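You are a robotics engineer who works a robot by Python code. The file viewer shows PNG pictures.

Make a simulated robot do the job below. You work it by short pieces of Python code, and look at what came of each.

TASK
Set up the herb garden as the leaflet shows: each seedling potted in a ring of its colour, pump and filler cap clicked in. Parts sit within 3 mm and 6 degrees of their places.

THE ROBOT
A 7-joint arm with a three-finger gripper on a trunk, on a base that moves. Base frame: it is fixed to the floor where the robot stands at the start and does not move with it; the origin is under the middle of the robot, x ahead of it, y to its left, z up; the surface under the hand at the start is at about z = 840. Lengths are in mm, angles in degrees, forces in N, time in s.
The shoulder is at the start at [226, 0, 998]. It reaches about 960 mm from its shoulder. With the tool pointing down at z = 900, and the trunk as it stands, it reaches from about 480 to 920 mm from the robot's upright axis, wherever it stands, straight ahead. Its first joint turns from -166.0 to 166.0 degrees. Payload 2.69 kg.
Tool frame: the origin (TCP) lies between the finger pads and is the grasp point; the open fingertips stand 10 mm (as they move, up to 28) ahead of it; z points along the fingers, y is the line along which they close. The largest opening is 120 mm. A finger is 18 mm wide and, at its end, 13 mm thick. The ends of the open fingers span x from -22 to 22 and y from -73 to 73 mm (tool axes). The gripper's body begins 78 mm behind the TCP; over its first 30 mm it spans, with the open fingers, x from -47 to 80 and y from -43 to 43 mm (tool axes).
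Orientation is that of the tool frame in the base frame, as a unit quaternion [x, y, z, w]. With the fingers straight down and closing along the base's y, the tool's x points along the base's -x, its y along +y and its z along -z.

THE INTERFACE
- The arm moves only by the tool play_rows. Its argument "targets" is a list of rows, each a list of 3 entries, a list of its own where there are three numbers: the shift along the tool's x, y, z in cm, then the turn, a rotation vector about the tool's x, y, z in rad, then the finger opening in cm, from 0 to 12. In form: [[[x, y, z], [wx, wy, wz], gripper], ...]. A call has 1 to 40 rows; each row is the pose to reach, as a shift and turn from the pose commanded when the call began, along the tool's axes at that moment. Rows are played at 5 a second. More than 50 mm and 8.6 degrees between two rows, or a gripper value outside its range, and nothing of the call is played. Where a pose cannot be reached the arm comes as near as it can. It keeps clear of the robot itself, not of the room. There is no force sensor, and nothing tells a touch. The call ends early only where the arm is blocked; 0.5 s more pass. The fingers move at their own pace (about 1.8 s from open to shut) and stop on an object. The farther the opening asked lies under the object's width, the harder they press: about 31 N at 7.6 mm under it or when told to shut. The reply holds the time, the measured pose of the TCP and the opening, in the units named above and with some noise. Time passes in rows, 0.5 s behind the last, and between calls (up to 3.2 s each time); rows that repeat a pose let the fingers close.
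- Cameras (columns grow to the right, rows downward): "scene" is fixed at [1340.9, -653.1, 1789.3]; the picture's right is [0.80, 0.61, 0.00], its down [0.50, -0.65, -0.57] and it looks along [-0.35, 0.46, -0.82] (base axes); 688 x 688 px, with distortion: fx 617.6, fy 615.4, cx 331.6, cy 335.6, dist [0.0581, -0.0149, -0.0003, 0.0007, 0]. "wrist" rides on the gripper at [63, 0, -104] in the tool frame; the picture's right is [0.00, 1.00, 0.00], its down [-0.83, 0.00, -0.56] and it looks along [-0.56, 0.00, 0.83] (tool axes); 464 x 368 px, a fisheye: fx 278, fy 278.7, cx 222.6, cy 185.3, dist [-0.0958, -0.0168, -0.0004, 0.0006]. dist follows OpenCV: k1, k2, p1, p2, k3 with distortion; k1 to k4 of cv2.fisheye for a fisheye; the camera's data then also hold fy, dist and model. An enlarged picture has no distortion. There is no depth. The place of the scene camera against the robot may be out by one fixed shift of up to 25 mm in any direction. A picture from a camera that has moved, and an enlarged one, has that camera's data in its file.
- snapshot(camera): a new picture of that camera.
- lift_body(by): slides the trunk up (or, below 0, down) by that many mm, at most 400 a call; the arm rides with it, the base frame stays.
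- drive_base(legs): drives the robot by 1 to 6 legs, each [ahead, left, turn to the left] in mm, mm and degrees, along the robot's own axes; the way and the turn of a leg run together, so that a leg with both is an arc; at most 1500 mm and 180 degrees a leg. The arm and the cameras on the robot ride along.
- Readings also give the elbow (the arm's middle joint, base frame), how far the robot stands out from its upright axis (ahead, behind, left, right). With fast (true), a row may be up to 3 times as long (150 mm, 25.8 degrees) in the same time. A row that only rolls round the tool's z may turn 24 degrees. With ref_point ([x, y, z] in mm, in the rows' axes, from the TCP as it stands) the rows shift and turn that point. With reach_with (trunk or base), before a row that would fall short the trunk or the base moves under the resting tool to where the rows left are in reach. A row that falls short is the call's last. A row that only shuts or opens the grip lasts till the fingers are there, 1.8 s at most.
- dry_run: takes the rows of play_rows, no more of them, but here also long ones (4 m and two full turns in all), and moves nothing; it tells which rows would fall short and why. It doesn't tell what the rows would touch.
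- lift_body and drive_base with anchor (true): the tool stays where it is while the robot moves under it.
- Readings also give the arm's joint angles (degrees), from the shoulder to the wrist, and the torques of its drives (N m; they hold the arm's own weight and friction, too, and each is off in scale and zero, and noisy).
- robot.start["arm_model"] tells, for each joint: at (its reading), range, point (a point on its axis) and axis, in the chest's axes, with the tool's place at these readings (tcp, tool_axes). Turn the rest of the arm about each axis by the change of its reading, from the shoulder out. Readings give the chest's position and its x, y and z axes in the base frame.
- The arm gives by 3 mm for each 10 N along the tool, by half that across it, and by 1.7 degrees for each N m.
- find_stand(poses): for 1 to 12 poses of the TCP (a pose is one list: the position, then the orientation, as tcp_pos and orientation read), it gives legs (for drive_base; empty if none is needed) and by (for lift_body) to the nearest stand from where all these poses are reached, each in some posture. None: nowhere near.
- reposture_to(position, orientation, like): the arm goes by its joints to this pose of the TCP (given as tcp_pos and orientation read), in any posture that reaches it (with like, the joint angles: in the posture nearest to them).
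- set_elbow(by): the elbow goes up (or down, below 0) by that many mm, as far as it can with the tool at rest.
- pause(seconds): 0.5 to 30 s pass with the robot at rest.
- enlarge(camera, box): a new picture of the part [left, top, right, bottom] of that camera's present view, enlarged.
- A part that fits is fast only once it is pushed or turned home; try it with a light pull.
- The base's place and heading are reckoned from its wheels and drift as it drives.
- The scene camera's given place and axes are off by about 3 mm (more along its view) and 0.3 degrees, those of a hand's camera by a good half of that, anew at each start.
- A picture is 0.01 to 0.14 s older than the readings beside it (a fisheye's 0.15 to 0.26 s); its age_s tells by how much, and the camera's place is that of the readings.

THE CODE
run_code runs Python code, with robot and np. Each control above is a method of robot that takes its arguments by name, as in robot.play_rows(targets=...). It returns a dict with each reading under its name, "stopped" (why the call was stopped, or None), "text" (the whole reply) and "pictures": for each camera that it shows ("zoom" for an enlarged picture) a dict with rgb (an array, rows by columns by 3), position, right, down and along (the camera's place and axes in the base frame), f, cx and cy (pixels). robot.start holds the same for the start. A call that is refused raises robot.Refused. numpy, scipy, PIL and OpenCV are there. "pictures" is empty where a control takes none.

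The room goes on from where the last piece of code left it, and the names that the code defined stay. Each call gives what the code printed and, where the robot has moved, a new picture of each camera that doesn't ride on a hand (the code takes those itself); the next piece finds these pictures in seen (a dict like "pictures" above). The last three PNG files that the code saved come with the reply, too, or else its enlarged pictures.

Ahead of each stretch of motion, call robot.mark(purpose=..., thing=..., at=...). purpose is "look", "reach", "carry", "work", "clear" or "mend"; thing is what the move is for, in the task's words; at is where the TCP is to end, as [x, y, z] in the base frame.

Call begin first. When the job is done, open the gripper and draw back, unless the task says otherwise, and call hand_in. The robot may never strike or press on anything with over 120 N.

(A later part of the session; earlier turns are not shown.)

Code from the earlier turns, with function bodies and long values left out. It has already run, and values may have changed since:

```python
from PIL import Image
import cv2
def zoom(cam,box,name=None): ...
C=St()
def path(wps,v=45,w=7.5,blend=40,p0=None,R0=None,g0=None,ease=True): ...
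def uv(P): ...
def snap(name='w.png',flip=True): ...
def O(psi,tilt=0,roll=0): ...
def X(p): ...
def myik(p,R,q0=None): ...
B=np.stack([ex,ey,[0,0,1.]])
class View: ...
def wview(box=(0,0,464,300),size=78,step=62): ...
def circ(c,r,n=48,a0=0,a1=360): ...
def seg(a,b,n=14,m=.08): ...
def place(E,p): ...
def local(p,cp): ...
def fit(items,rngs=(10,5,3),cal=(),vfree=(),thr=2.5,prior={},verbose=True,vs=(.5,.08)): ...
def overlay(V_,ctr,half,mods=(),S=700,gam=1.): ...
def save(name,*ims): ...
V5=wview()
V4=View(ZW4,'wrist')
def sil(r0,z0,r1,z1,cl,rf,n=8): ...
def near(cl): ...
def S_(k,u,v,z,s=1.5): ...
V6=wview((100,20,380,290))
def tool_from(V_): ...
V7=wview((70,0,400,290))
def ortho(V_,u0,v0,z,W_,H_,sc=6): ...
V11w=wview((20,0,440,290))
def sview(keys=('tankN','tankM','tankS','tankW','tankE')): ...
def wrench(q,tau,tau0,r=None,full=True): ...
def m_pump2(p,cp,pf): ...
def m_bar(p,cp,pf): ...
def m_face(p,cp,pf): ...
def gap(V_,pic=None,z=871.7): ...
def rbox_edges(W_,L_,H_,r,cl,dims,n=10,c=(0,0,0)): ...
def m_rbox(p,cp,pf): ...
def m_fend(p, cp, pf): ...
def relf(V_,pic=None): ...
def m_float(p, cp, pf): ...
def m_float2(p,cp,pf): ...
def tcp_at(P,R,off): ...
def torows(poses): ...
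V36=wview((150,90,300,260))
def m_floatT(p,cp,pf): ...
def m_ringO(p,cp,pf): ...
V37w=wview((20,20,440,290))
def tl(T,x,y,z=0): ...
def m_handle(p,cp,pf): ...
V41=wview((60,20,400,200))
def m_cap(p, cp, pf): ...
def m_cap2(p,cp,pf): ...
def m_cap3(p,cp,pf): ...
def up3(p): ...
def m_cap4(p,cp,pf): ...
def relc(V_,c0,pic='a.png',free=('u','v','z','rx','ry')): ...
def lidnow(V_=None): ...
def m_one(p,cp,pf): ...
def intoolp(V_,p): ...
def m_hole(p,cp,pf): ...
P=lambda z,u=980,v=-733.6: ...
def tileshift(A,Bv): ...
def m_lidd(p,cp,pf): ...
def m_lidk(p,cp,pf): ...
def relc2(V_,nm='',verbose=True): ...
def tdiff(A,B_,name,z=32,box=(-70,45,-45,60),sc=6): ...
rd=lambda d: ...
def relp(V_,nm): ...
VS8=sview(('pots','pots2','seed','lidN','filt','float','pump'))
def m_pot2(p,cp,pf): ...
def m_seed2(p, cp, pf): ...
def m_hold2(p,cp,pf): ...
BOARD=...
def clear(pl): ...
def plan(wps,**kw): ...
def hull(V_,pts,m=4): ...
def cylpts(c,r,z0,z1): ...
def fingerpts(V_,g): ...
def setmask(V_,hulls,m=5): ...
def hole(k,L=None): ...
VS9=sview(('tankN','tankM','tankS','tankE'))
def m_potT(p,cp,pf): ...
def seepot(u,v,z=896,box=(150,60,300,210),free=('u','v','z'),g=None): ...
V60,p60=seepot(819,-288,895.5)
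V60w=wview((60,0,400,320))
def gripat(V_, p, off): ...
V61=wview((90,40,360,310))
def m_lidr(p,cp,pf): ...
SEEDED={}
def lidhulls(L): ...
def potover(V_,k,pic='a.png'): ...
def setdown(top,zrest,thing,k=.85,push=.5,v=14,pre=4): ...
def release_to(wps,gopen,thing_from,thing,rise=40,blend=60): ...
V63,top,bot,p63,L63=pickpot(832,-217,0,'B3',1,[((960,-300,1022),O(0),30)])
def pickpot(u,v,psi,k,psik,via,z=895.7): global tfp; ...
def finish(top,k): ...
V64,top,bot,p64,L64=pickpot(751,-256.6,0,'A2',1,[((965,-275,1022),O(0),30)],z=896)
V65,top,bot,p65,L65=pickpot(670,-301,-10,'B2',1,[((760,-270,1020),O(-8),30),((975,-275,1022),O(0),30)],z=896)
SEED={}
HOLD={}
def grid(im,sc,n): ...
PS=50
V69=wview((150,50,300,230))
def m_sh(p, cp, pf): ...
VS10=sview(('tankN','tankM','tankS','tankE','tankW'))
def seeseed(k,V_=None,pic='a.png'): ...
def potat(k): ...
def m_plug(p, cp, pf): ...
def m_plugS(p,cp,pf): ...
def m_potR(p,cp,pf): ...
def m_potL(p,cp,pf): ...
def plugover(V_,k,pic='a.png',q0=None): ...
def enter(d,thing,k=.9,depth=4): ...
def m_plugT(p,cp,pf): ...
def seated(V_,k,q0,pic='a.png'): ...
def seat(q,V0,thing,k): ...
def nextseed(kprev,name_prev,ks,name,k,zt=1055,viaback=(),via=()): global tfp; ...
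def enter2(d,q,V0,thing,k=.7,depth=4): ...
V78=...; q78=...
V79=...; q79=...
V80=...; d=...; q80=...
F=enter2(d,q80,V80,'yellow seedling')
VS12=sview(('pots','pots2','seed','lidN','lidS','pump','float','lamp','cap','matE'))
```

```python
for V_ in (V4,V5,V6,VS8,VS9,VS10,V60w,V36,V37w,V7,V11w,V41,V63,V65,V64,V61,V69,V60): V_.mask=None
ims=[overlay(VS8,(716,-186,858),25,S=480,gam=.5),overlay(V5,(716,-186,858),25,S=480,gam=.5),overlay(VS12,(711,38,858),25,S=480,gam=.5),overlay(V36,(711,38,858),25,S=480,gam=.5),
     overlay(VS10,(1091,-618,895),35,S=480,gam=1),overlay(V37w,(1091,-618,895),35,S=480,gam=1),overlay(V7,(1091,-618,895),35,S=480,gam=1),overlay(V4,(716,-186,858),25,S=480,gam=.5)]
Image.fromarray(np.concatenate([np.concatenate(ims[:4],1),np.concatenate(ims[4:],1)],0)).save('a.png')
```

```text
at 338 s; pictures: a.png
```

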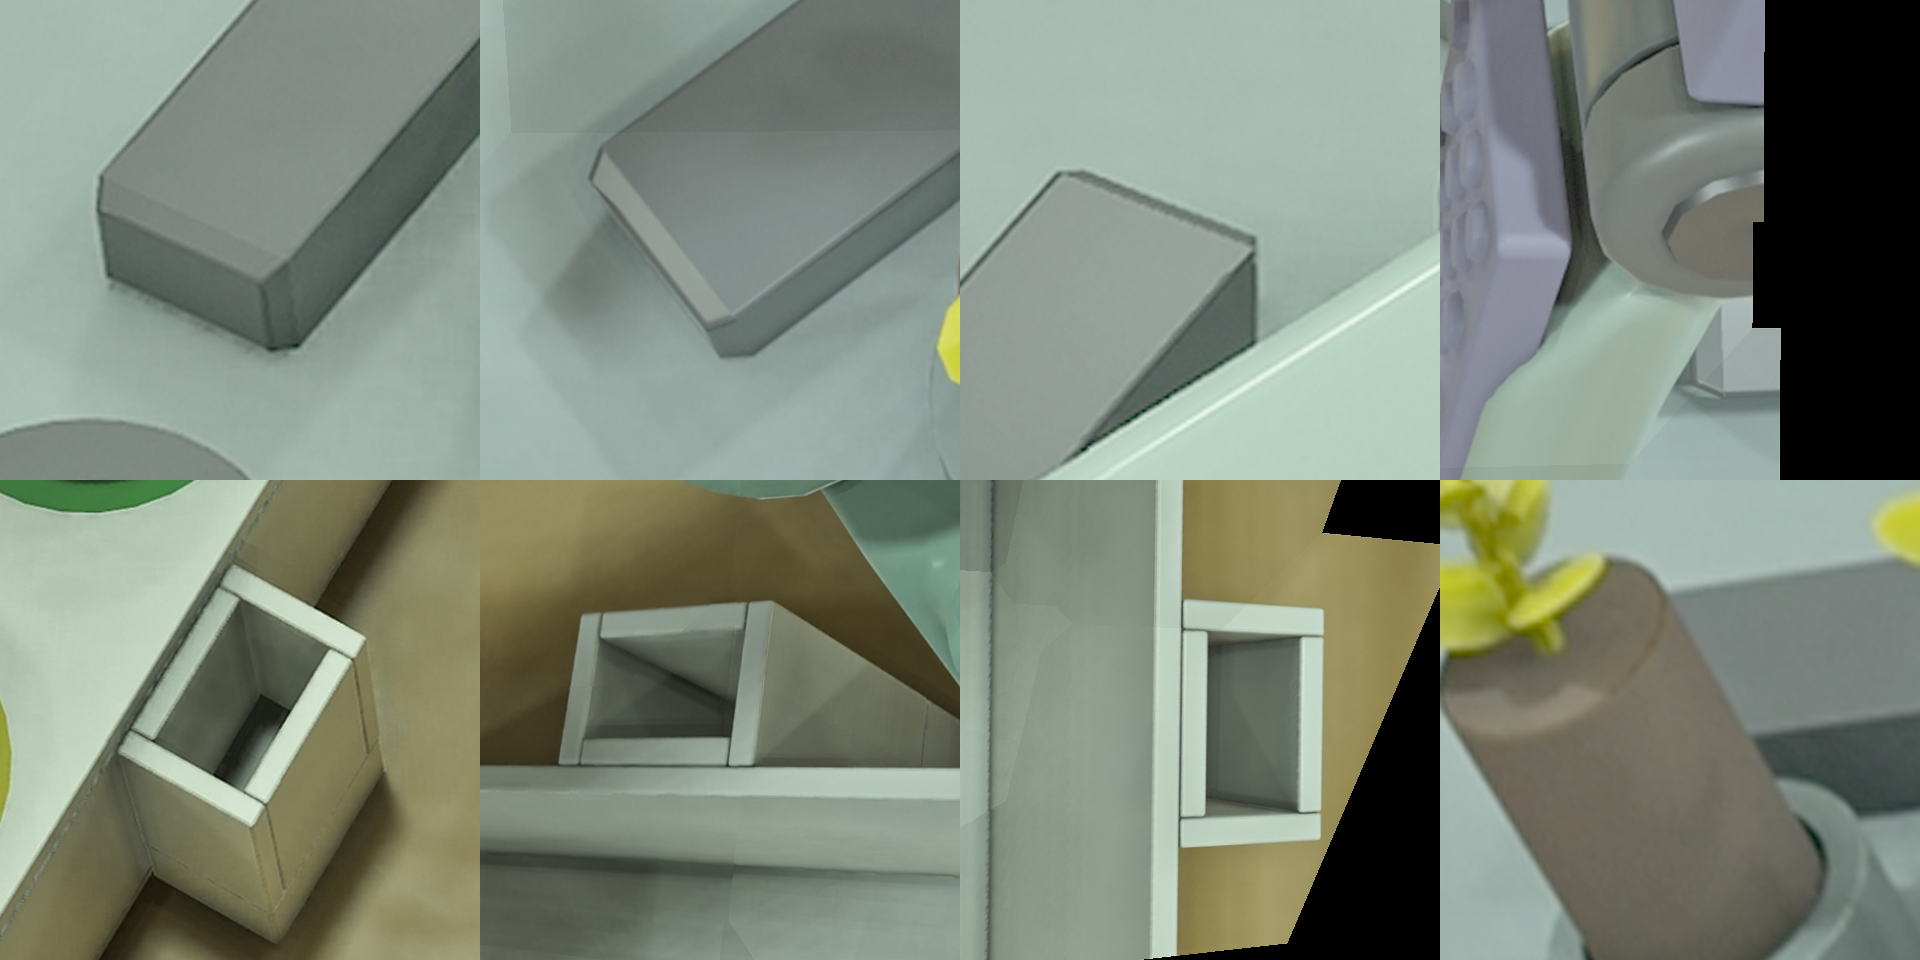

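```python
def m_post(p,cp,pf):   # lying: x width, y length, top at z=0
    cl=local(pf,cp); w_,l,c=p['W']/2,p['L']/2,p['c']; E=[seg((-w_,-l+c,0),(-w_,l-c,0),50,.02),seg((w_,-l+c,0),(w_,l-c,0),50,.02)]
    if abs(cl[0])>25: s_=np.sign(cl[0]); E.append(seg((s_*w_,-l+c,-p['H']),(s_*w_,l-c,-p['H']),50,.02))
    for s_ in(-1,1): E+=[seg((-w_,s_*(l-c),0),(w_,s_*(l-c),0),12,.12),seg((-w_,s_*l,-p['e']),(w_,s_*l,-p['e']),12,.15)]
    return place(E,p)
a=S_('seed',0,0,0) if False else None
POST=dict(u=714,v=-76,z=864.5,a=1.14,W=24,L=226,H=14,c=3,e=1.2)
def seedhulls(): return [cylpts((s['u'],s['v']),17.5,850,870) for s in SEED.values()]+[cylpts((s['u'],s['v']),12.5,870,907) for s in SEED.values()]+[cylpts((s['u'],s['v']),17,910,932) for s in SEED.values()]
for V_ in (V4,V5,VS8): setmask(V_,seedhulls(),1)
save('a.png',ortho(VS12,680,60,864.5,70,280,4),ortho(VS8,680,60,864.5,70,280,4),ortho(V5,680,60,864.5,70,280,4),ortho(V4,680,60,864.5,70,280,4))
def m_sock(p,cp,pf):
    E=[]
    for w_,l in ((p['W']/2,p['L']/2),(p['W']/2+p['t'],p['L']/2+p['t'])):
        E+=[seg((-w_,-l,0),(w_,-l,0),12,.12),seg((w_,-l,0),(w_,l,0),14,.15),seg((w_,l,0),(-w_,l,0),12,.12)]
    w_,l=p['W']/2,p['L']/2; E.append(seg((-w_,-l,0),(-w_,l,0),14,.12))
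    return place(E,p)
SK=dict(u=1092,v=-618,z=909.5,a=1.15,W=15.5,L=25.5,t=4)
for V_ in (V7,V37w,VS10):
    s=dict(SK); fit([(m_sock,s,['u','v'],[V_])],rngs=(16,10,6),verbose=False); fit([(m_sock,s,['u','v','W','L','t','a'],[V_])],rngs=(6,4,3))
    globals()['SK_%d'%[id(V7),id(V37w),id(VS10)].index(id(V_))]=s
save('b.png',overlay(V7,(1091,-618,905),25,[(m_sock,SK_0)],S=600),overlay(V37w,(1091,-618,905),25,[(m_sock,SK_1)],S=600),overlay(VS10,(1091,-618,890),35,[(m_sock,SK_2)],S=600))
```

```text
{'u': 1091.39, 'v': -624.75, 'W': 14.65, 'L': 11.58, 't': 3.79, 'a': 1.42} ['67/90:0.12']
{'u': 1092.3, 'v': -617.51, 'W': 14.85, 'L': 24.95, 't': 4.02, 'a': 0.98} ['90/90:0.25']
{'u': 1092.22, 'v': -617.73, 'W': 15.08, 'L': 25.05, 't': 3.74, 'a': 1.49} ['90/90:0.07']
at 338 s; pictures: a.png, b.png
```

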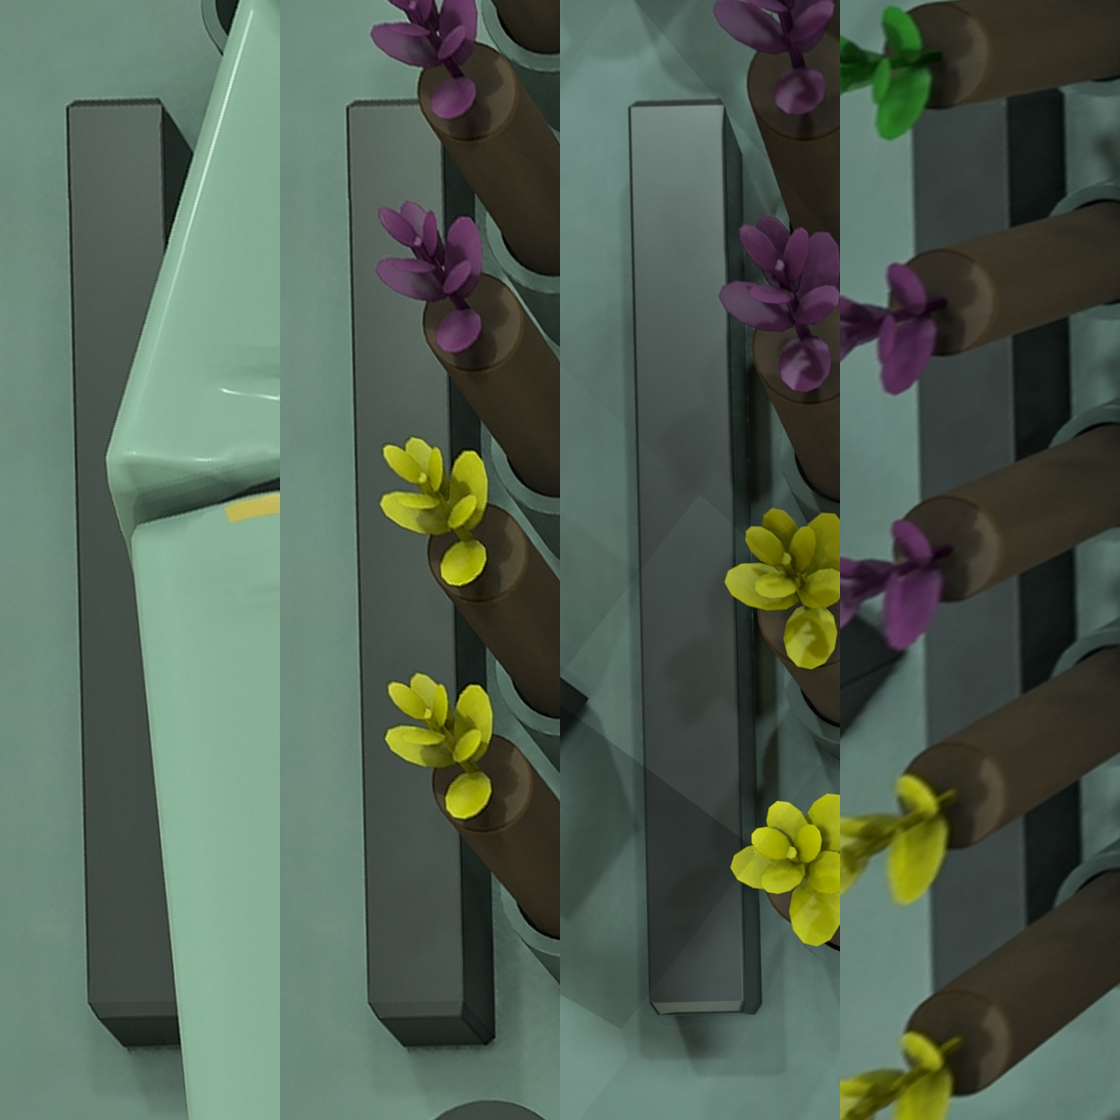

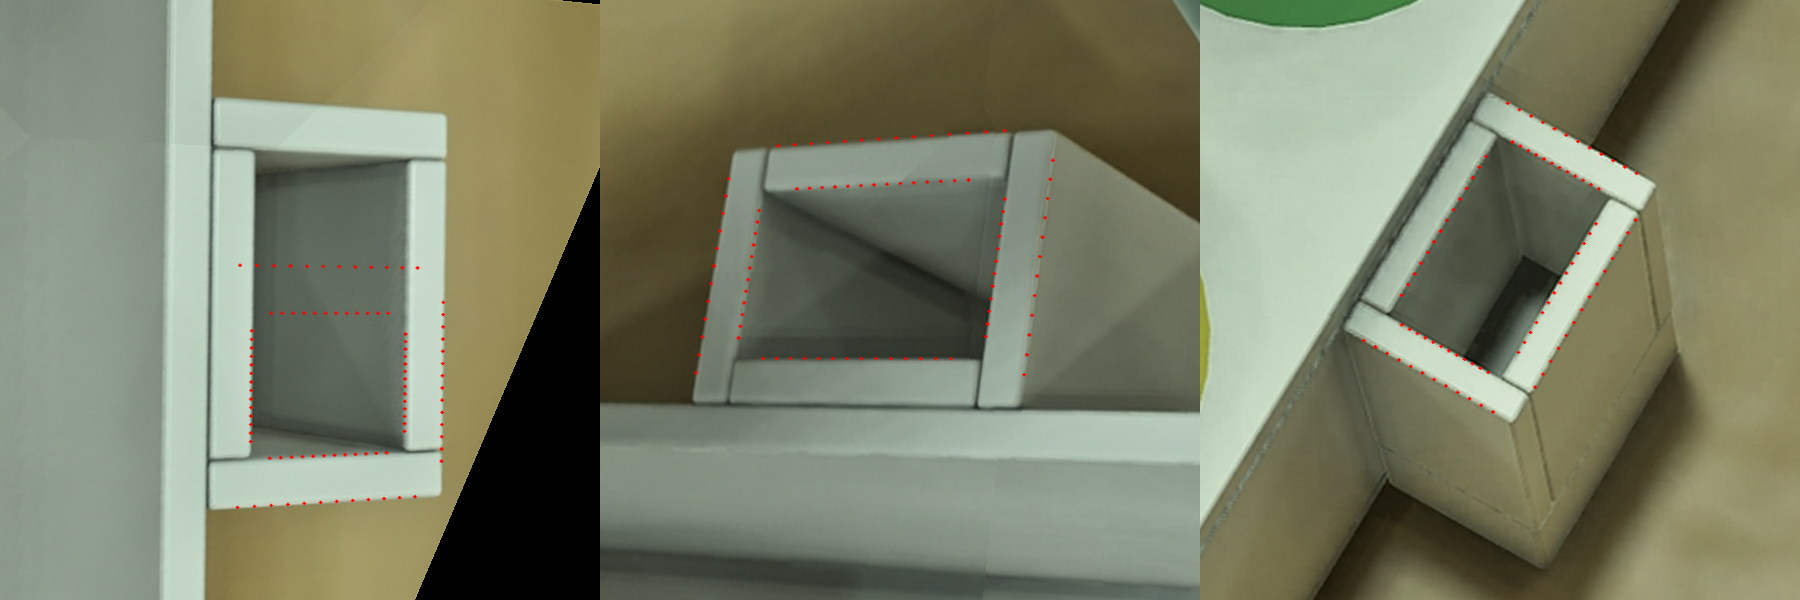

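```python
POST=dict(u=711.3,v=-79.2,z=864.5,a=1.35,W=23.8,L=228.5,H=14,c=3,e=1.2)
fit([(m_post,POST,['u','v','z','a','W','L','H','c'],[VS8,V5,V4])],rngs=(8,5,3),thr=1.5)
def m_sockD(p,cp,pf):
    w_,l=11.5,16.5
    return place([seg((w_,-l,-p['D']),(w_,l,-p['D']),14,.15),seg((-w_,-l,-p['D']),(w_,-l,-p['D']),12,.15)],p)
for D in (50,69):
    s=dict(SK_2,D=D,a=1.17); fit([(m_sockD,s,['D'],[VS10])],rngs=(8,5,3),thr=.5)
def m_lamp(p,cp,pf):  # origin: top, over the middle of the sleeve; x toward the sleeve's outer side
    cl=local(pf,cp); r=p['r']
    E=rbox_edges(p['Wb'],p['Lb'],p['T'],r,cl,(pf['Wb'],pf['Lb'],pf['T']),n=16,c=(-p['d'],0,0))
    x0,x1=-p['d']+p['Wb']/2,p['xo']; x0f,x1f=-pf['d']+pf['Wb']/2,pf['xo']
    E+=rbox_edges(x1-x0,p['Wn'],p['T'],r,cl,(x1f-x0f,pf['Wn'],pf['T']),n=12,c=((x0+x1)/2,0,0))
    return place(E,p)
LAMP=dict(u=972,v=-262,z=895,a=1.15,Wb=45,Lb=180,T=10,r=1.5,d=79.5,xo=11.5,Wn=33)
save('a.png',ortho(VS12,850,-150,895,150,220,4),ortho(V4,850,-150,895,150,220,4),ortho(V60w,850,-150,895,150,220,4))
```

```text
{'u': 711.04, 'v': -77.97, 'z': 863.84, 'a': 1.36, 'W': 23.94, 'L': 229.66, 'H': 13.77, 'c': 2.52} ['82/198:0.25', '129/198:0.12', '66/198:0.16']
{'D': 48.06} ['22/26:0.11']
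{'D': 68.28} ['26/26:0.13']
at 338 s; pictures: a.png
```

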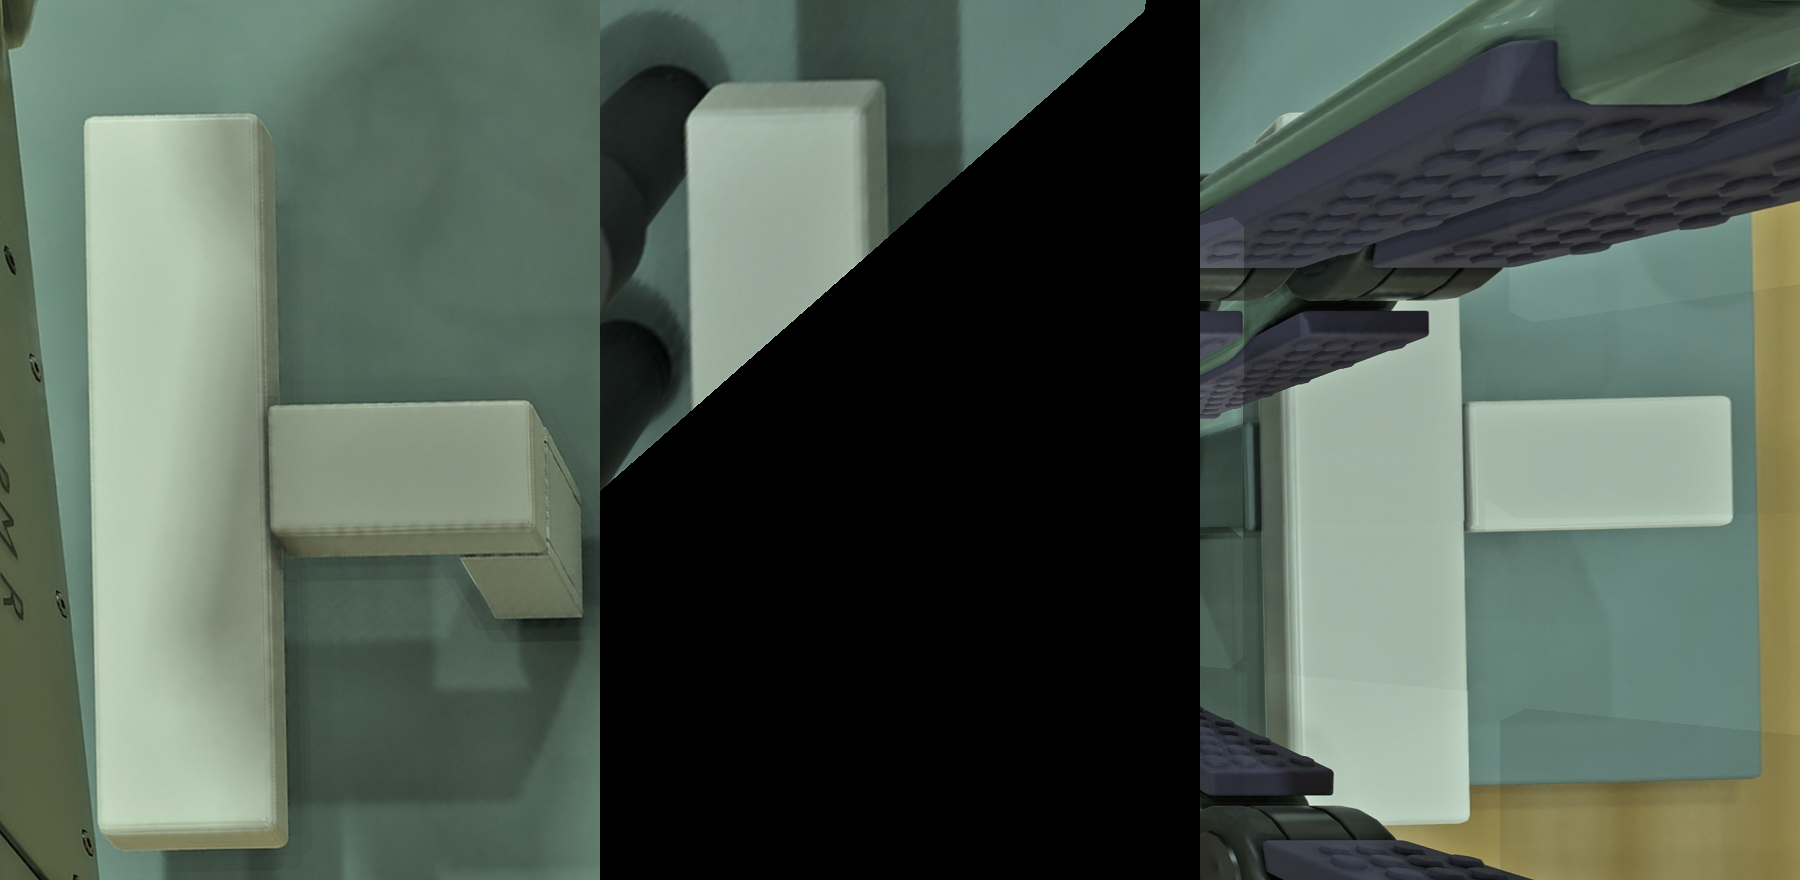

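```python
SEEDED['A2']=1
TP=15
Rp=O(91.36,TP); Rs=O(1.17,TP-90)
tip=np.array([711.1,-80,850+1.8+22*np.sin(np.radians(TP))]); gp=tcp_at(tip,Rp,(0,0,28)); print(gp)
Mp=B@Rp.as_matrix(); botp=tl(dict(POST,z=857),0,115,0); offb=Mp.T@(botp-gp); print('bottom in tool',offb)
SK=dict(u=1091.7,v=-617.9,z=909.3,a=1.17,W=15,L=25,t=4)
hs=tcp_at((SK['u'],SK['v'],SK['z']+8),Rs,offb); fs=hs-[0,0,56]; print(hs,fs)
q=np.array(C.last['joint angles'],float)
wps=[(gp+[0,0,30],Rp),(gp,Rp),(gp+[0,0,80],Rp),((900,-240,1070),O(55,-20)),((1130,-430,1080),O(10,-65)),(hs+[0,0,30],Rs),(hs,Rs),(fs,Rs)]
pl=path([(X(w[0]),w[1],30) for w in wps],blend=30)
for i,(p,R,g) in enumerate(pl):
    q,e=myik(p,R,q)
    if i%3==0 or i==len(pl)-1: print(uv(p).round(0),np.round(q,0),np.round(e,2))
print([ (j['range']) for j in robot.start['arm_model']['joints']] if 'joints' in robot.start['arm_model'] else robot.start['arm_model'])
print(robot.dry_run(targets=torows(pl[::-1][::2][::-1]))['text'])
```

```text
[711.3 -87.2 884.5]
bottom in tool [-112.9    0.    58.8]
[1119.2 -617.3 1041.6] [1119.2 -617.3  985.6]
[ 967. -563.  957.] [  6. 109. -83.  98. -70.  95.  45.] 0.0
[ 904. -446.  947.] [ 21. 106. -81. 102. -72.  99.  24.] 0.0
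[ 842. -329.  936.] [ 34. 104. -82. 101. -76. 103.  -1.] 0.0
[ 779. -213.  926.] [ 43. 103. -84.  94. -83. 104. -28.] 0.0
[716. -96. 915.] [ 46. 102. -89.  80. -90. 102. -56.] 0.0
[ 733. -105.  977.] [ 48. 106. -83.  81. -84. 105. -52.] 0.0
[ 817. -173. 1023.] [ 59. 106. -70.  99. -71. 101. -23.] 0.0
[ 901. -241. 1067.] [ 67. 106. -58. 117. -62.  90.   7.] 0.0
[ 982. -307. 1074.] [ 73. 110. -45. 140. -69.  75.  42.] 0.0
[1063. -374. 1077.] [ 49. 123. -37. 146. -76.  91.  92.] 29.09
[1128. -455. 1079.] [  9. 123. -53. 146. -88. 114. 127.] 47.34
[1121. -588. 1073.] [ -14.  123.  -80.  130. -109.  114.  128.] 66.04
[1119. -617.  986.] [ -34.  123. -106.  122. -108.  114.  143.] 41.81
{'at': [-55.69, 112.6, 52.42, 113.0, 51.9, 111.56, 107.4], 'range': [[-164.0, 164.0], [-66.0, 124.0], [-147.0, 147.0], [2.0, 147.0], [-164.0, 164.0], [-115.0, 115.0], [-172.0, 172.0]], 'point': [[100.0, 0.0, 100.0], [100.0, 0.0, 0.0], [156.2, 82.4, 41.5], [305.8, 252.0, 158.2], [361.8, 165.7, 220.9], [429.8, -51.6, 311.0], [429.8, -51.6, 241.0]], 'axis': [[0.0, 0.0, -1.0], [0.826, -0.5636, 0.0], [0.5203, 0.7626, 0.3843], [0.6755, -0.0922, -0.7316], [0.2776, -0.8874, 0.3681], [0.9544, 0.2987, 0.0001], [0.0003, -0.0006, -1.0]], 'slides': [False, False, False, False, False, False, False], 'tcp': [429.9, -51.7, 75.6], 'tool_axes': [[-1.0, 0.0005, -0.0003], [0.0005, 1.0, -0.0006], [0.0003, -0.0006, -1.0]]}
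would fall short: row 14, 15, 16, 17, 18, 19 (row 14: joint 4 at its end (1 is at the shoulder); short by 30.0 mm and 6.0 degrees; another posture of the arm reaches the last pose; with reach_with the robot looks for a place from which the rows are in reach)
at 338 s; pictures: scene
```

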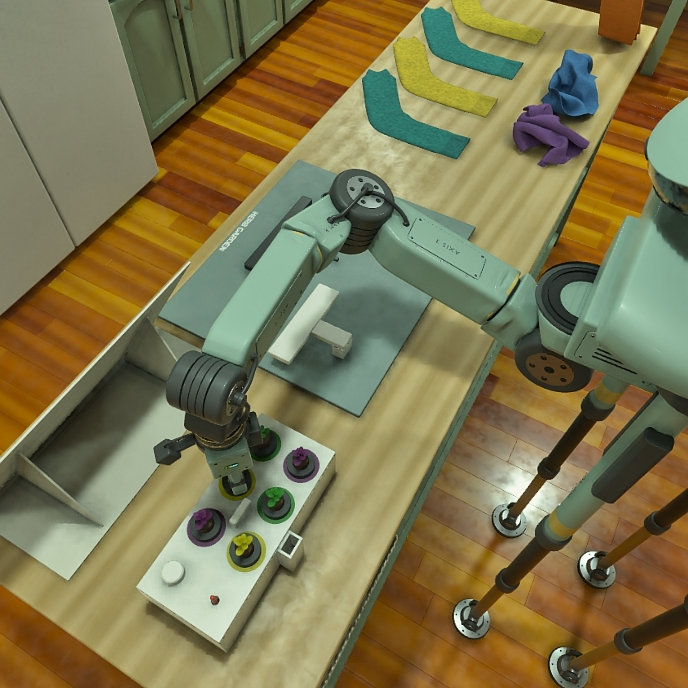

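```python
HS=[((85,0,-125),38),((16,0,-95),65),((0,0,-170),55),((0,0,-235),58),((0,0,0),45)]
def postplan(TP,vt,show=True):
    Rp=O(91.36,TP); Rs=O(181.17,TP-90)
    ut=POST['u']-(vt-POST['v'])*np.tan(np.radians(1.36))
    tip=np.array([ut,vt,850+1.8+22*np.sin(np.radians(TP))]); gp=tcp_at(tip,Rp,(0,0,28))
    Mp=B@Rp.as_matrix(); botp=tl(dict(POST,z=857),0,115,0); offb=Mp.T@(botp-gp)
    hs=tcp_at((SK['u'],SK['v'],SK['z']+8),Rs,offb); fs=hs-[0,0,56]
    return Rp,Rs,gp,offb,hs,fs
Rp,Rs,gp,offb,hs,fs=postplan(30,-135); print(gp,offb,hs,fs)
OBS=[((868,-356,850),(986,-175,896)),((942,-772,840),(1083,-468,917)),((958,-680,917),(1065,-497,970)),((735,-185,850),(772,127,871)),((600,-350,840),(1060,150,850))]
def boxd(P,b): return np.linalg.norm(np.maximum(0,np.maximum(np.array(b[0])-P,P-np.array(b[1]))),axis=1).min()
def chk(pl,offb,q=None,every=2):
    q=np.array(C.last['joint angles'],float) if q is None else q; e_=np.array([-np.sin(np.radians(60)),0,np.cos(np.radians(60))])
    for i,(p,R,g) in enumerate(pl):
        q,e=myik(p,R,q); M=B@R.as_matrix(); P=np.array([uv(p)+M@(offb-e_*t) for t in np.linspace(0,230,24)])
        if i%every==0 or i==len(pl)-1: print(uv(p).round(0),np.round(q,0),np.round(e,1),'leaflet',clear([(p,R,g)]),'bottom',P[0].round(0),'obs',[round(boxd(P,b)) for b in OBS])
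    return q
wpA=[((977.7,-582.4,1021),O(PS),33,28),((960,-300,1022),O(70,8),32),((760,-190,985),O(88,26),32),(gp+[0,0,70],Rp,32),(gp+[0,0,28],Rp,32,20)]
plA=path([(X(w[0]),)+tuple(w[1:]) for w in wpA],blend=50); q=chk(plA,offb,every=4)
wpB=[(gp+[0,0,70],Rp,14,25),((860,-200,1075),O(115,0),14),((1040,-380,1140),O(165,-48),14),(hs+[6,40,32],Rs,14),(hs+[0,0,25],Rs,14,25),(hs,Rs,14,14),(fs,Rs,14,14)]
plB=path([(X(w[0]),)+tuple(w[1:]) for w in wpB],blend=40,p0=X(gp),R0=Rp); print(); q=chk(plB,offb,q)
allp=plA[1::2]+[(X(gp),Rp,14)]+plB[1::2]+[plB[-1]]
print(len(allp),robot.dry_run(targets=torows(allp))['text'])
```

```text
[ 712.7 -149.   887. ] [-146.1   -0.   119. ] [1061.7 -618.5 1103.3] [1061.7 -618.5 1047.3]
[ 978. -582.  972.] [  2. 110. -82.  96. -69.  95.  47.] 0.0 leaflet 97 bottom [1072. -470.  853.] obs [143, 0, 0, 414, 121]
[ 971. -471. 1021.] [ 18. 111. -72. 104. -63. 104.  36.] 0.0 leaflet 103 bottom [1051. -341.  911.] obs [59, 59, 29, 322, 61]
[ 945. -299. 1019.] [ 41. 104. -65. 114. -64. 114.  12.] 0.0 leaflet 89 bottom [ 998. -146.  924.] obs [37, 150, 156, 220, 74]
[ 796. -210.  992.] [ 39. 111. -84.  92. -81. 114. -31.] 0.0 leaflet 18 bottom [813. -30. 938.] obs [91, 264, 292, 79, 88]
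[ 713. -149.  925.] [ 35. 107. -96.  80. -95. 108. -49.] 0.0 leaflet 78 bottom [708.  37. 895.] obs [154, 357, 391, 32, 45]
[ 713. -149.  915.] [ 35. 106. -96.  80. -95. 107. -48.] 0.0 leaflet 77 bottom [708.  37. 885.] obs [154, 357, 391, 26, 35]

[ 713. -149.  899.] [ 35. 105. -97.  81. -96. 106. -48.] 0.0 leaflet 78 bottom [708.  37. 869.] obs [154, 357, 393, 21, 19]
[ 716. -150.  948.] [ 35. 108. -94.  79. -94. 110. -50.] 0.0 leaflet 78 bottom [712.  36. 918.] obs [152, 354, 387, 50, 68]
[ 762. -166.  997.] [ 43. 110. -83.  89. -85. 110. -53.] 0.0 leaflet 67 bottom [735.  10. 935.] obs [125, 312, 339, 64, 85]
[ 820. -186. 1043.] [ 51. 110. -71.  96. -74. 111. -57.] 0.0 leaflet 95 bottom [770. -32. 946.] obs [118, 280, 295, 75, 96]
[ 871. -213. 1078.] [ 53. 108. -62.  99. -63. 113. -59.] 0.0 leaflet 135 bottom [808. -88. 952.] obs [105, 266, 267, 88, 102]
[ 910. -250. 1093.] [ 50. 106. -60.  98. -52. 114. -61.] 0.0 leaflet 134 bottom [ 847. -153.  944.] obs [57, 254, 244, 105, 94]
[ 949. -289. 1107.] [ 45. 104. -58.  98. -42. 114. -63.] 0.0 leaflet 135 bottom [ 894. -222.  940.] obs [44, 227, 227, 145, 90]
[ 988. -328. 1121.] [ 40. 102. -57.  98. -33. 113. -63.] 0.0 leaflet 141 bottom [ 949. -290.  941.] obs [45, 177, 190, 217, 91]
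[1026. -368. 1135.] [ 33.  99. -57.  98. -26. 111. -65.] 0.0 leaflet 145 bottom [1008. -357.  947.] obs [56, 115, 136, 302, 98]
[1048. -440. 1139.] [ 20.  98. -60.  93. -23. 108. -66.] 0.0 leaflet 132 bottom [1051. -440.  950.] obs [119, 44, 57, 386, 134]
[1061. -528. 1137.] [  5.  98. -64.  81. -23. 109. -70.] 0.0 leaflet 114 bottom [1081. -528.  949.] obs [203, 32, 16, 468, 205]
[1065. -599. 1132.] [ -8.  99. -67.  67. -25. 112. -74.] 0.0 leaflet 99 bottom [1095. -598.  946.] obs [270, 31, 30, 530, 268]
[1062. -619. 1109.] [-11.  97. -69.  64. -27. 112. -76.] 0.0 leaflet 78 bottom [1092. -618.  923.] obs [284, 11, 27, 541, 280]
[1062. -619. 1082.] [-10.  95. -70.  67. -29. 110. -78.] 0.0 leaflet 56 bottom [1092. -618.  896.] obs [282, 9, 27, 539, 274]
[1062. -619. 1054.] [ -9.  93. -71.  69. -31. 109. -79.] 0.0 leaflet 37 bottom [1092. -618.  868.] obs [282, 9, 27, 538, 270]
[1062. -619. 1047.] [ -9.  92. -72.  69. -31. 109. -80.] 0.0 leaflet 33 bottom [1092. -618.  861.] obs [282, 9, 27, 538, 270]
26 every row is in reach
at 338 s; pictures: scene
```

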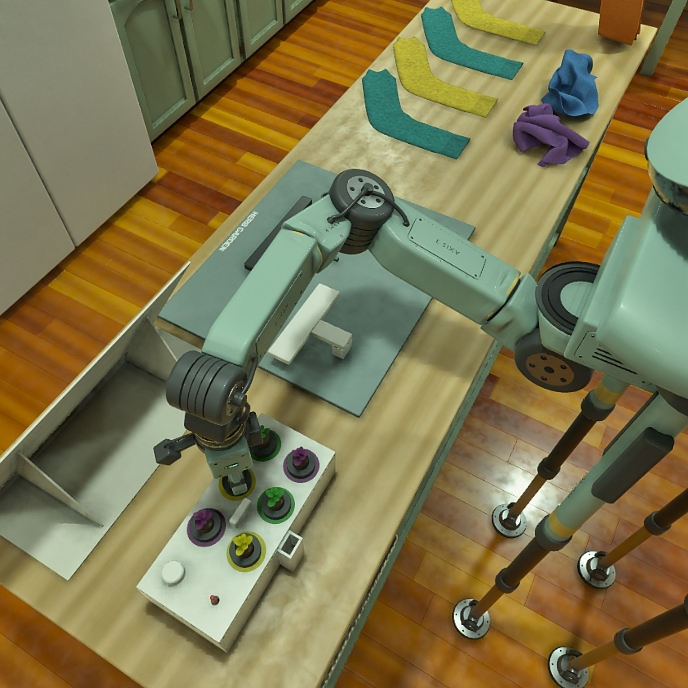

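```python
VL=View([zoom('scene',b) for b in ([110,240,225,355],[50,300,165,415],[0,360,115,475],[0,440,115,555],[100,320,240,460])],'scene')
im=ortho(VL,720,-370,1112,140,330,3)
for u in range(720,860,20): cv2.line(im,((u-720)*3,0),((u-720)*3,989),(255,0,0),1); cv2.putText(im,str(u),((u-720)*3+2,12),0,.4,(0,0,255))
im2=ortho(VL,720,-370,841,140,330,3)
save('a.png',im,im2)
w=snap()
```

```text
at 338 s; pictures: a.png, w.png
```

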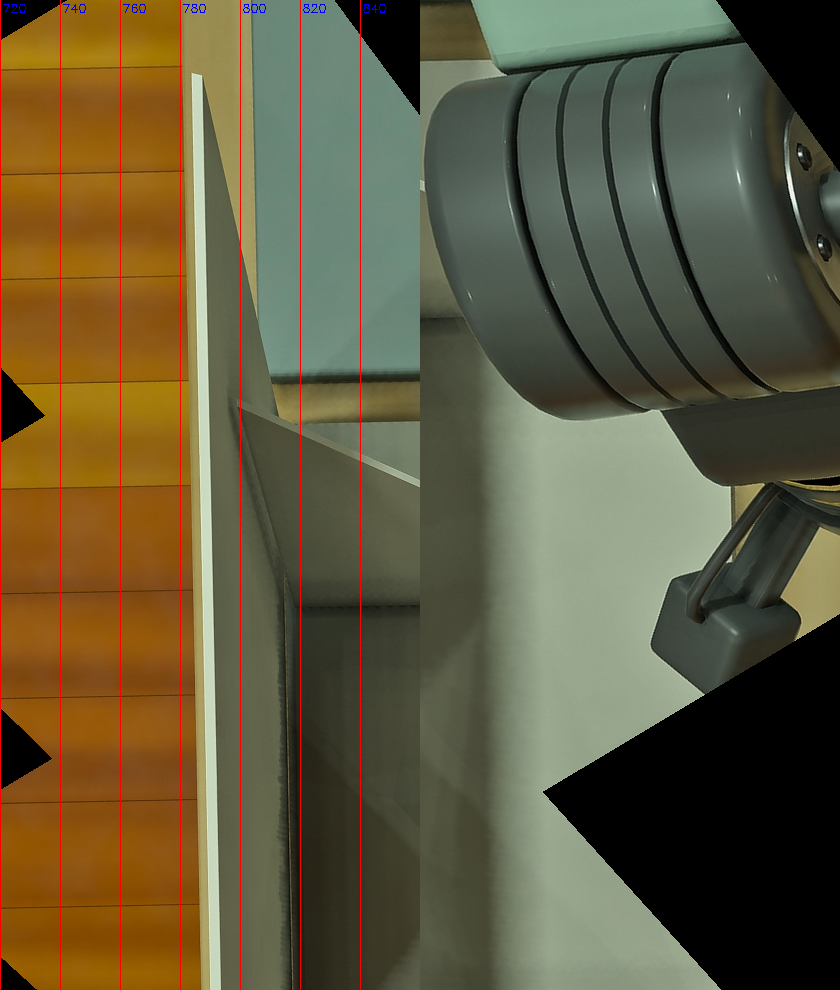

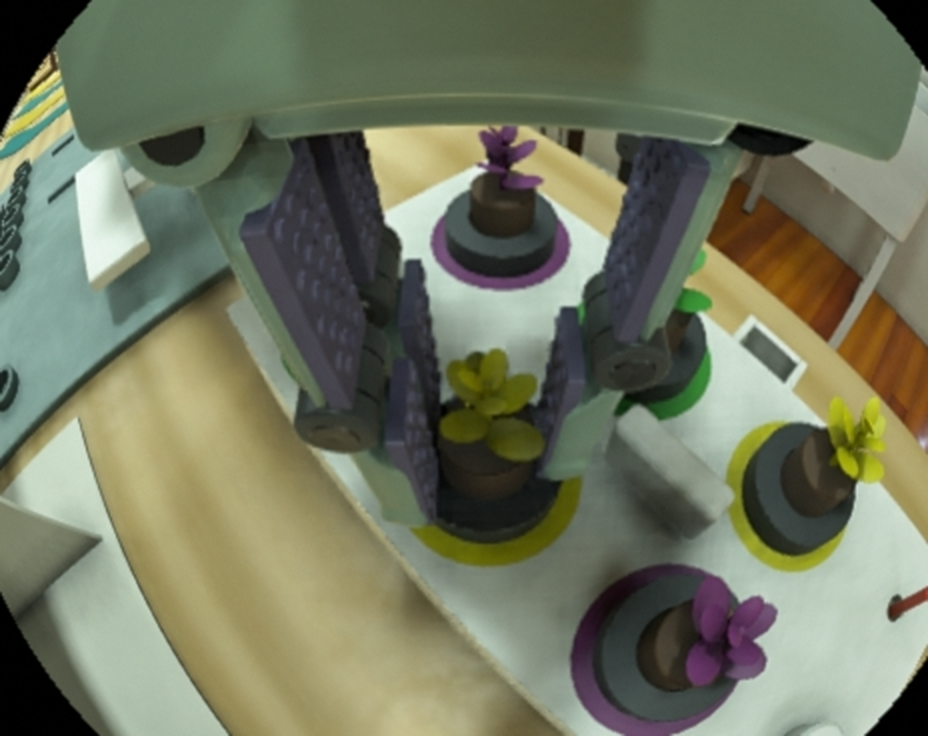

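```python
BOARD=BOARD+np.stack([3+(-392-BOARD[:,1])*.02,0*BOARD[:,0],0*BOARD[:,0]],1)
wpA=[((970,-340,1022),O(58,0),32),((860,-150,1005),O(80,10),32),(gp+[0,0,75],Rp,32),(gp+[0,0,28],Rp,32,20)]
c=uv(C.p); plA=path([(X(c+[0,0,62]),C.R,33,28)]+[(X(w[0]),)+tuple(w[1:]) for w in wpA],blend=50); print(clear(plA))
assert clear(plA)>35
release_to(wpA,33,'yellow seedling','post',rise=62,blend=50)
V81=wview((130,40,320,310)); tp,TR=tool_from(V81); print(tp)
setmask(V81,fingerpts(V81,32),2)
P81=dict(POST); fit([(m_post,P81,['u','a'],[V81])],rngs=(25,14,8),thr=1.5); fit([(m_post,P81,['u','v','z','a'],[V81])],rngs=(14,8,5,3),thr=1.5)
save('a.png',overlay(V81,(712,-120,860),70,[(m_post,P81)],S=900,gam=.6)); snap()
```

```text
74
clearance 74
t 342.6 uv [ 712.1 -149.1  915.9] err [-0.6 -0.1  0.9] rot [0.02, -0.13, -0.1] open 33.0 elbow [ 987.7  -33.9 1136.8] chest z 1035.7
   q [34.6, 106.9, -97.5, 79.8, -93.9, 106.6, -48.3] tau [-0.03, 22.0, 8.42, -2.74, -0.8, 0.46, 0.04]
[ 712.2 -149.8  916.2]
{'u': 710.06, 'a': 1.58} ['95/148:1.87']
{'u': 710.22, 'v': -73.97, 'z': 859.91, 'a': 1.57} ['121/148:0.24']
at 343 s; pictures: scene, a.png, w.png
```

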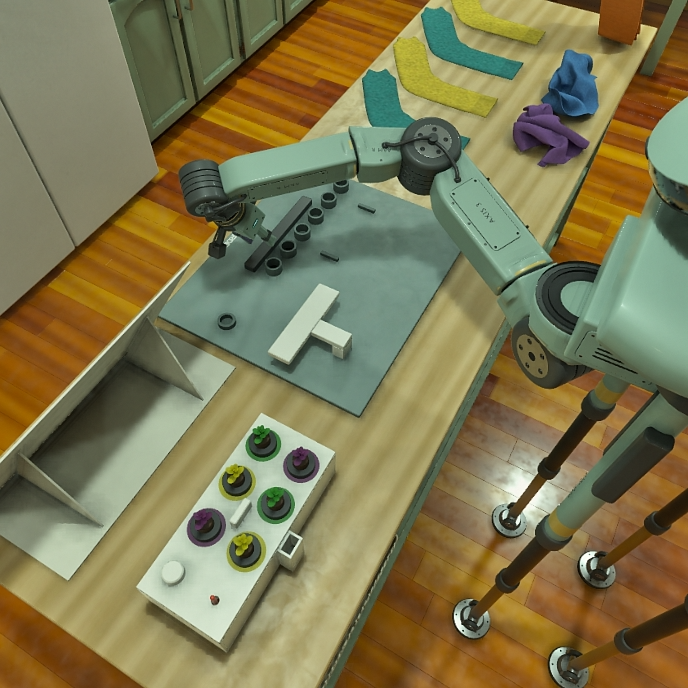

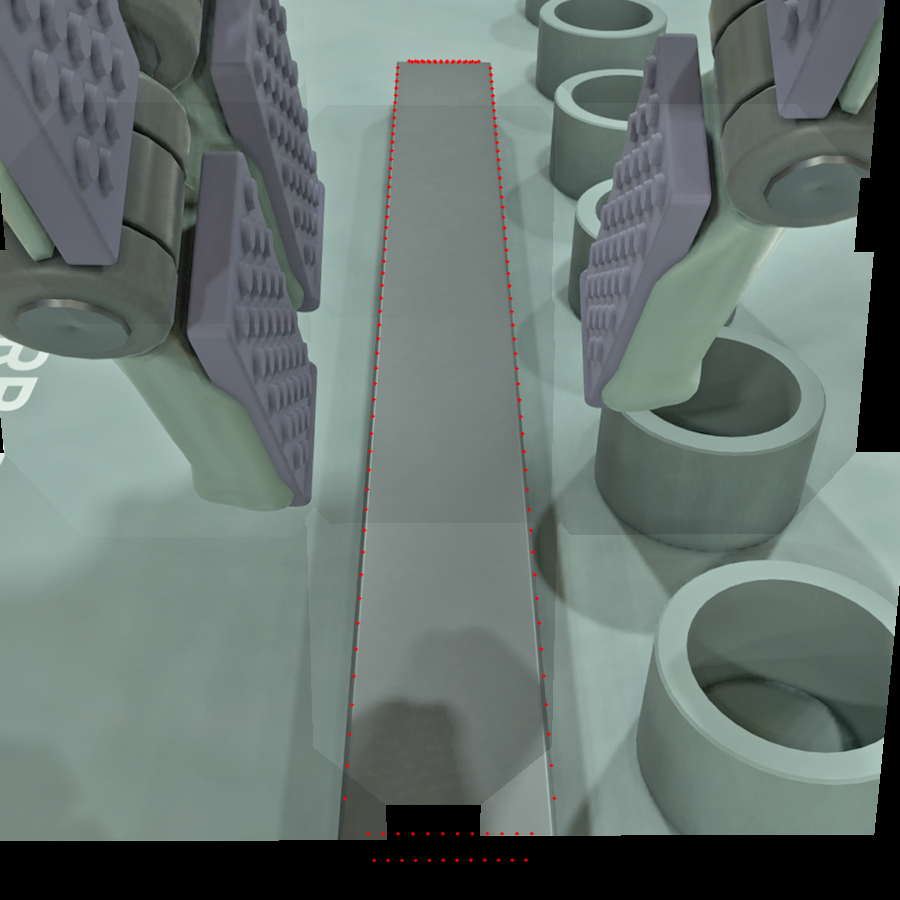

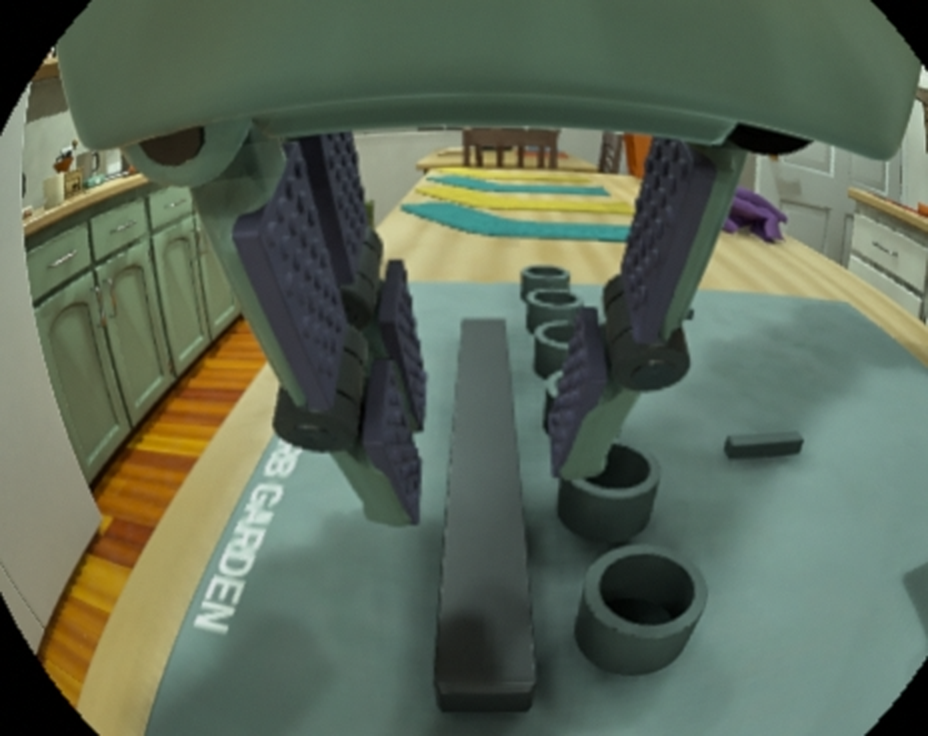

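```python
V81=wview((90,0,320,250)); tp,TR=tool_from(V81); setmask(V81,fingerpts(V81,33),2)
def m_hold3(p,cp,pf):
    cl=local(pf,cp);a=near(cl); return place([circ((0,0,-.5),17,24,a+95,a+265),circ((0,0,-.0),13.25,30),circ((0,0,-20),17,18,a-70,a+70)]+sil(17,-2,17,-19,cl,17,8),p)
for k in ('Y1','Y2'):
    h=dict(u=HOLD[k]['u']-1,v=HOLD[k]['v'],z=870.1); fit([(m_hold3,h,['u','v'],[V81])],rngs=(25,14,8),verbose=False); fit([(m_hold3,h,['u','v','z'],[V81])],rngs=(8,5,3)); globals()['h'+k]=h
def m_post2(p,cp,pf):   # x width, y length, upper face at z=0; seen from above its -y end
    w_,l=12,115; E=[seg((-w_,-l+3,-.5),(-w_,l-3,-.5),60,.02),seg((w_,-l+3,-.5),(w_,l-3,-.5),60,.02),seg((-w_,l-2.6,0),(w_,l-2.6,0),12,.12)]
    if pf.get('near',1): E+=[seg((-w_,-l+2.6,0),(w_,-l+2.6,0),12,.12),seg((-w_,-l,-1.2),(w_,-l,-1.2),12,.15),seg((-w_,-l,-12.8),(w_,-l,-12.8),12,.15)]
    return place(E,p)
P81=dict(POST,u=710.2,a=1.5,z=863.5); fit([(m_post2,P81,['u','v','a'],[V81])],rngs=(16,8,5),thr=2.5); fit([(m_post2,P81,['u','v','z','a'],[V81])],rngs=(6,4,3),thr=2.5)
print(tp)
save('a.png',overlay(V81,(722,-150,860),62,[(m_post2,P81),(m_hold3,hY1),(m_hold3,hY2)],S=1000,gam=.6))
VS13=sview(('tankN','tankM','tankS','tankE','tankW'))
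save('b.png',overlay(VS13,(1020,-605,920),125,S=1000,gam=.8))
```

```text
{'u': 754.42, 'v': -166.66, 'z': 867.72} ['86/88:0.32']
{'u': 753.05, 'v': -111.64, 'z': 867.79} ['52/88:0.54']
{'u': 710.07, 'v': -79.83, 'a': 1.55} ['144/168:0.74']
{'u': 710.33, 'v': -78.1, 'z': 860.24, 'a': 1.55} ['145/168:0.16']
[ 712.2 -149.8  916.2]
at 343 s; pictures: a.png, b.png
```

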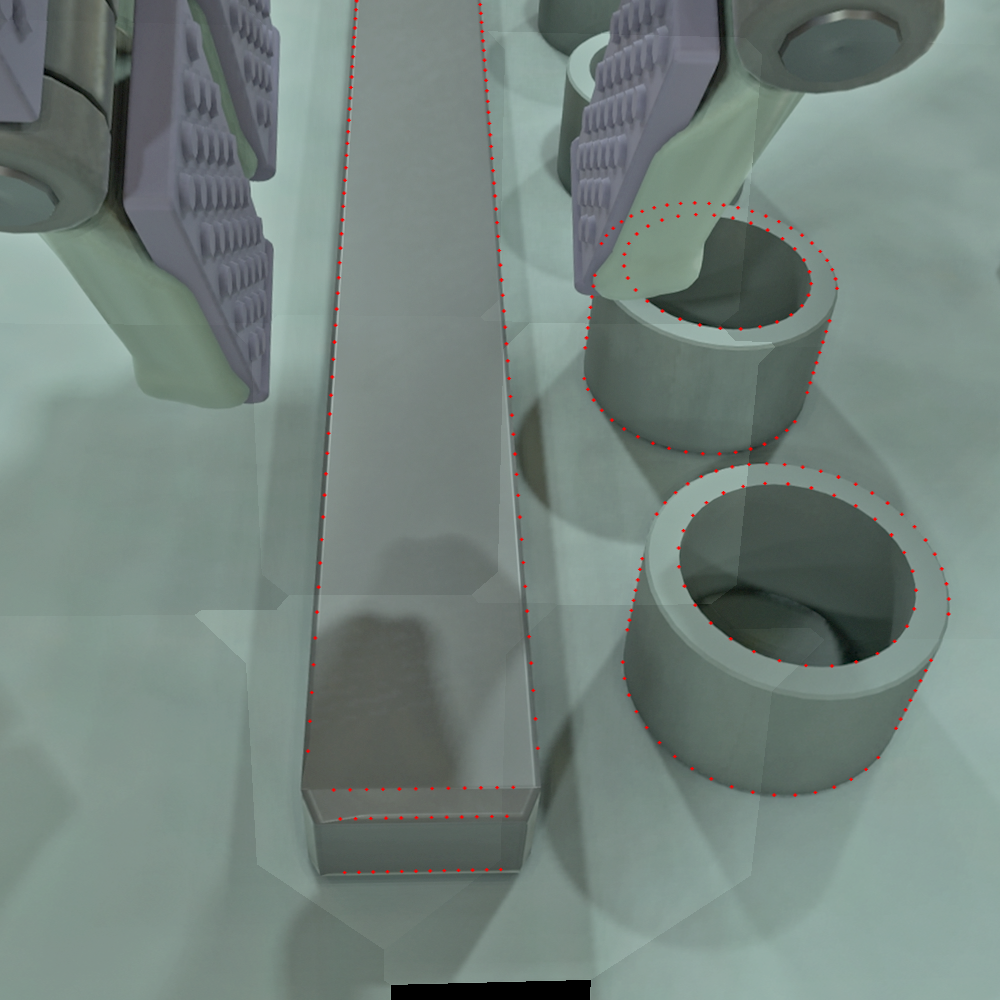

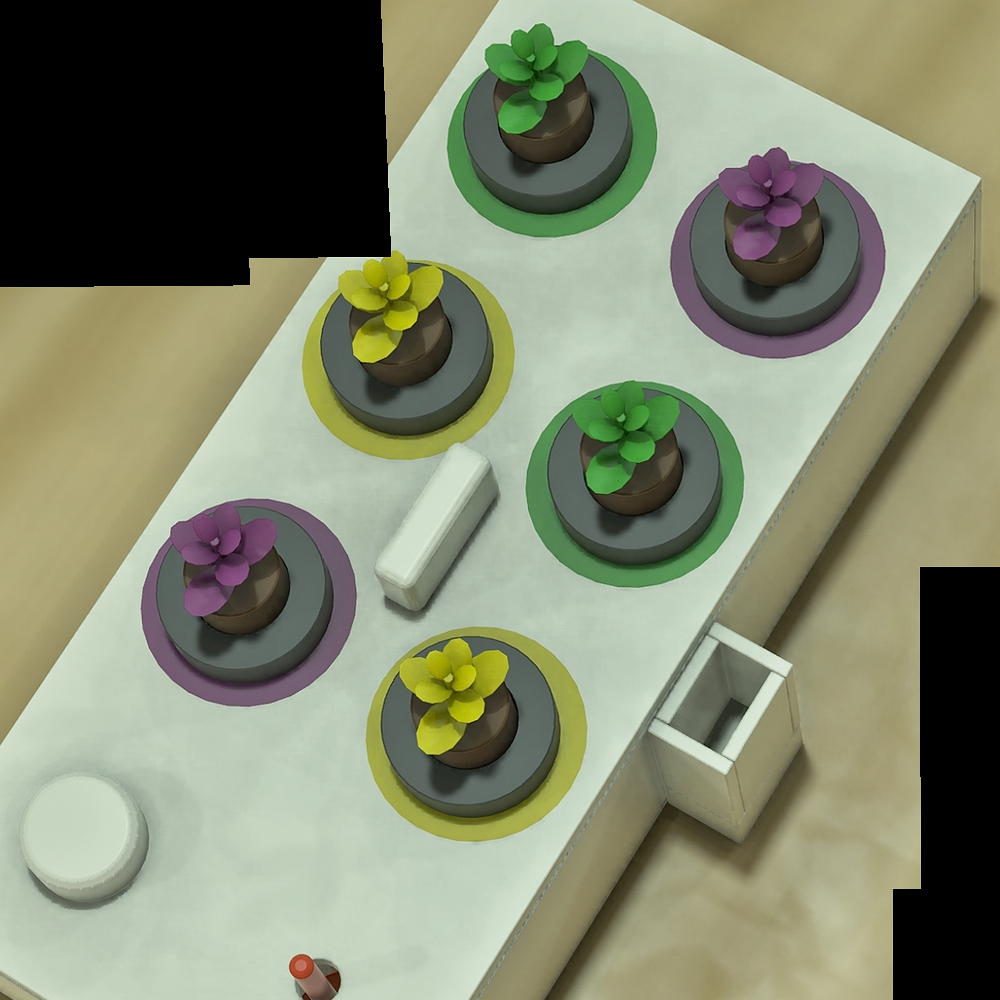

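```python
def m_pends(p,cp,pf):
    w_,l=12,115
    return place([seg((-w_,l-2.6,0),(w_,l-2.6,0),12,.12),seg((-w_,-l+2.6,0),(w_,-l+2.6,0),12,.12),seg((-w_,-l,-1.2),(w_,-l,-1.2),12,.15),seg((-w_,-l,-12.8),(w_,-l,-12.8),12,.15)],p)
p=dict(P81); fit([(m_pends,p,['v','z'],[V81])],rngs=(6,4,3),thr=2.)
def m_post3(p,cp,pf):
    w_,l=p['W']/2,115
    return place([seg((-w_,-l+3,0),(-w_,l-3,0),60,.02),seg((w_,-l+3,0),(w_,l-3,0),60,.02)],p)
p2=dict(p,W=23.4); fit([(m_post3,p2,['u','a','W'],[V81])],rngs=(6,4,3),thr=2.5)
p3=dict(p2,W=24.3); fit([(m_post3,p3,['u','a','W'],[V81])],rngs=(3,2),thr=1.)
save('a.png',overlay(V81,(712.8,-188,858),17,[(m_pends,p),(m_post3,p2)],S=1000,gam=.6))
```

```text
{'v': -78.82, 'z': 861.62} ['48/48:0.32']
{'u': 710.33, 'a': 1.55, 'W': 23.6} ['111/120:0.09']
{'u': 710.34, 'a': 1.55, 'W': 23.59} ['116/120:0.11']
at 343 s; pictures: a.png
```

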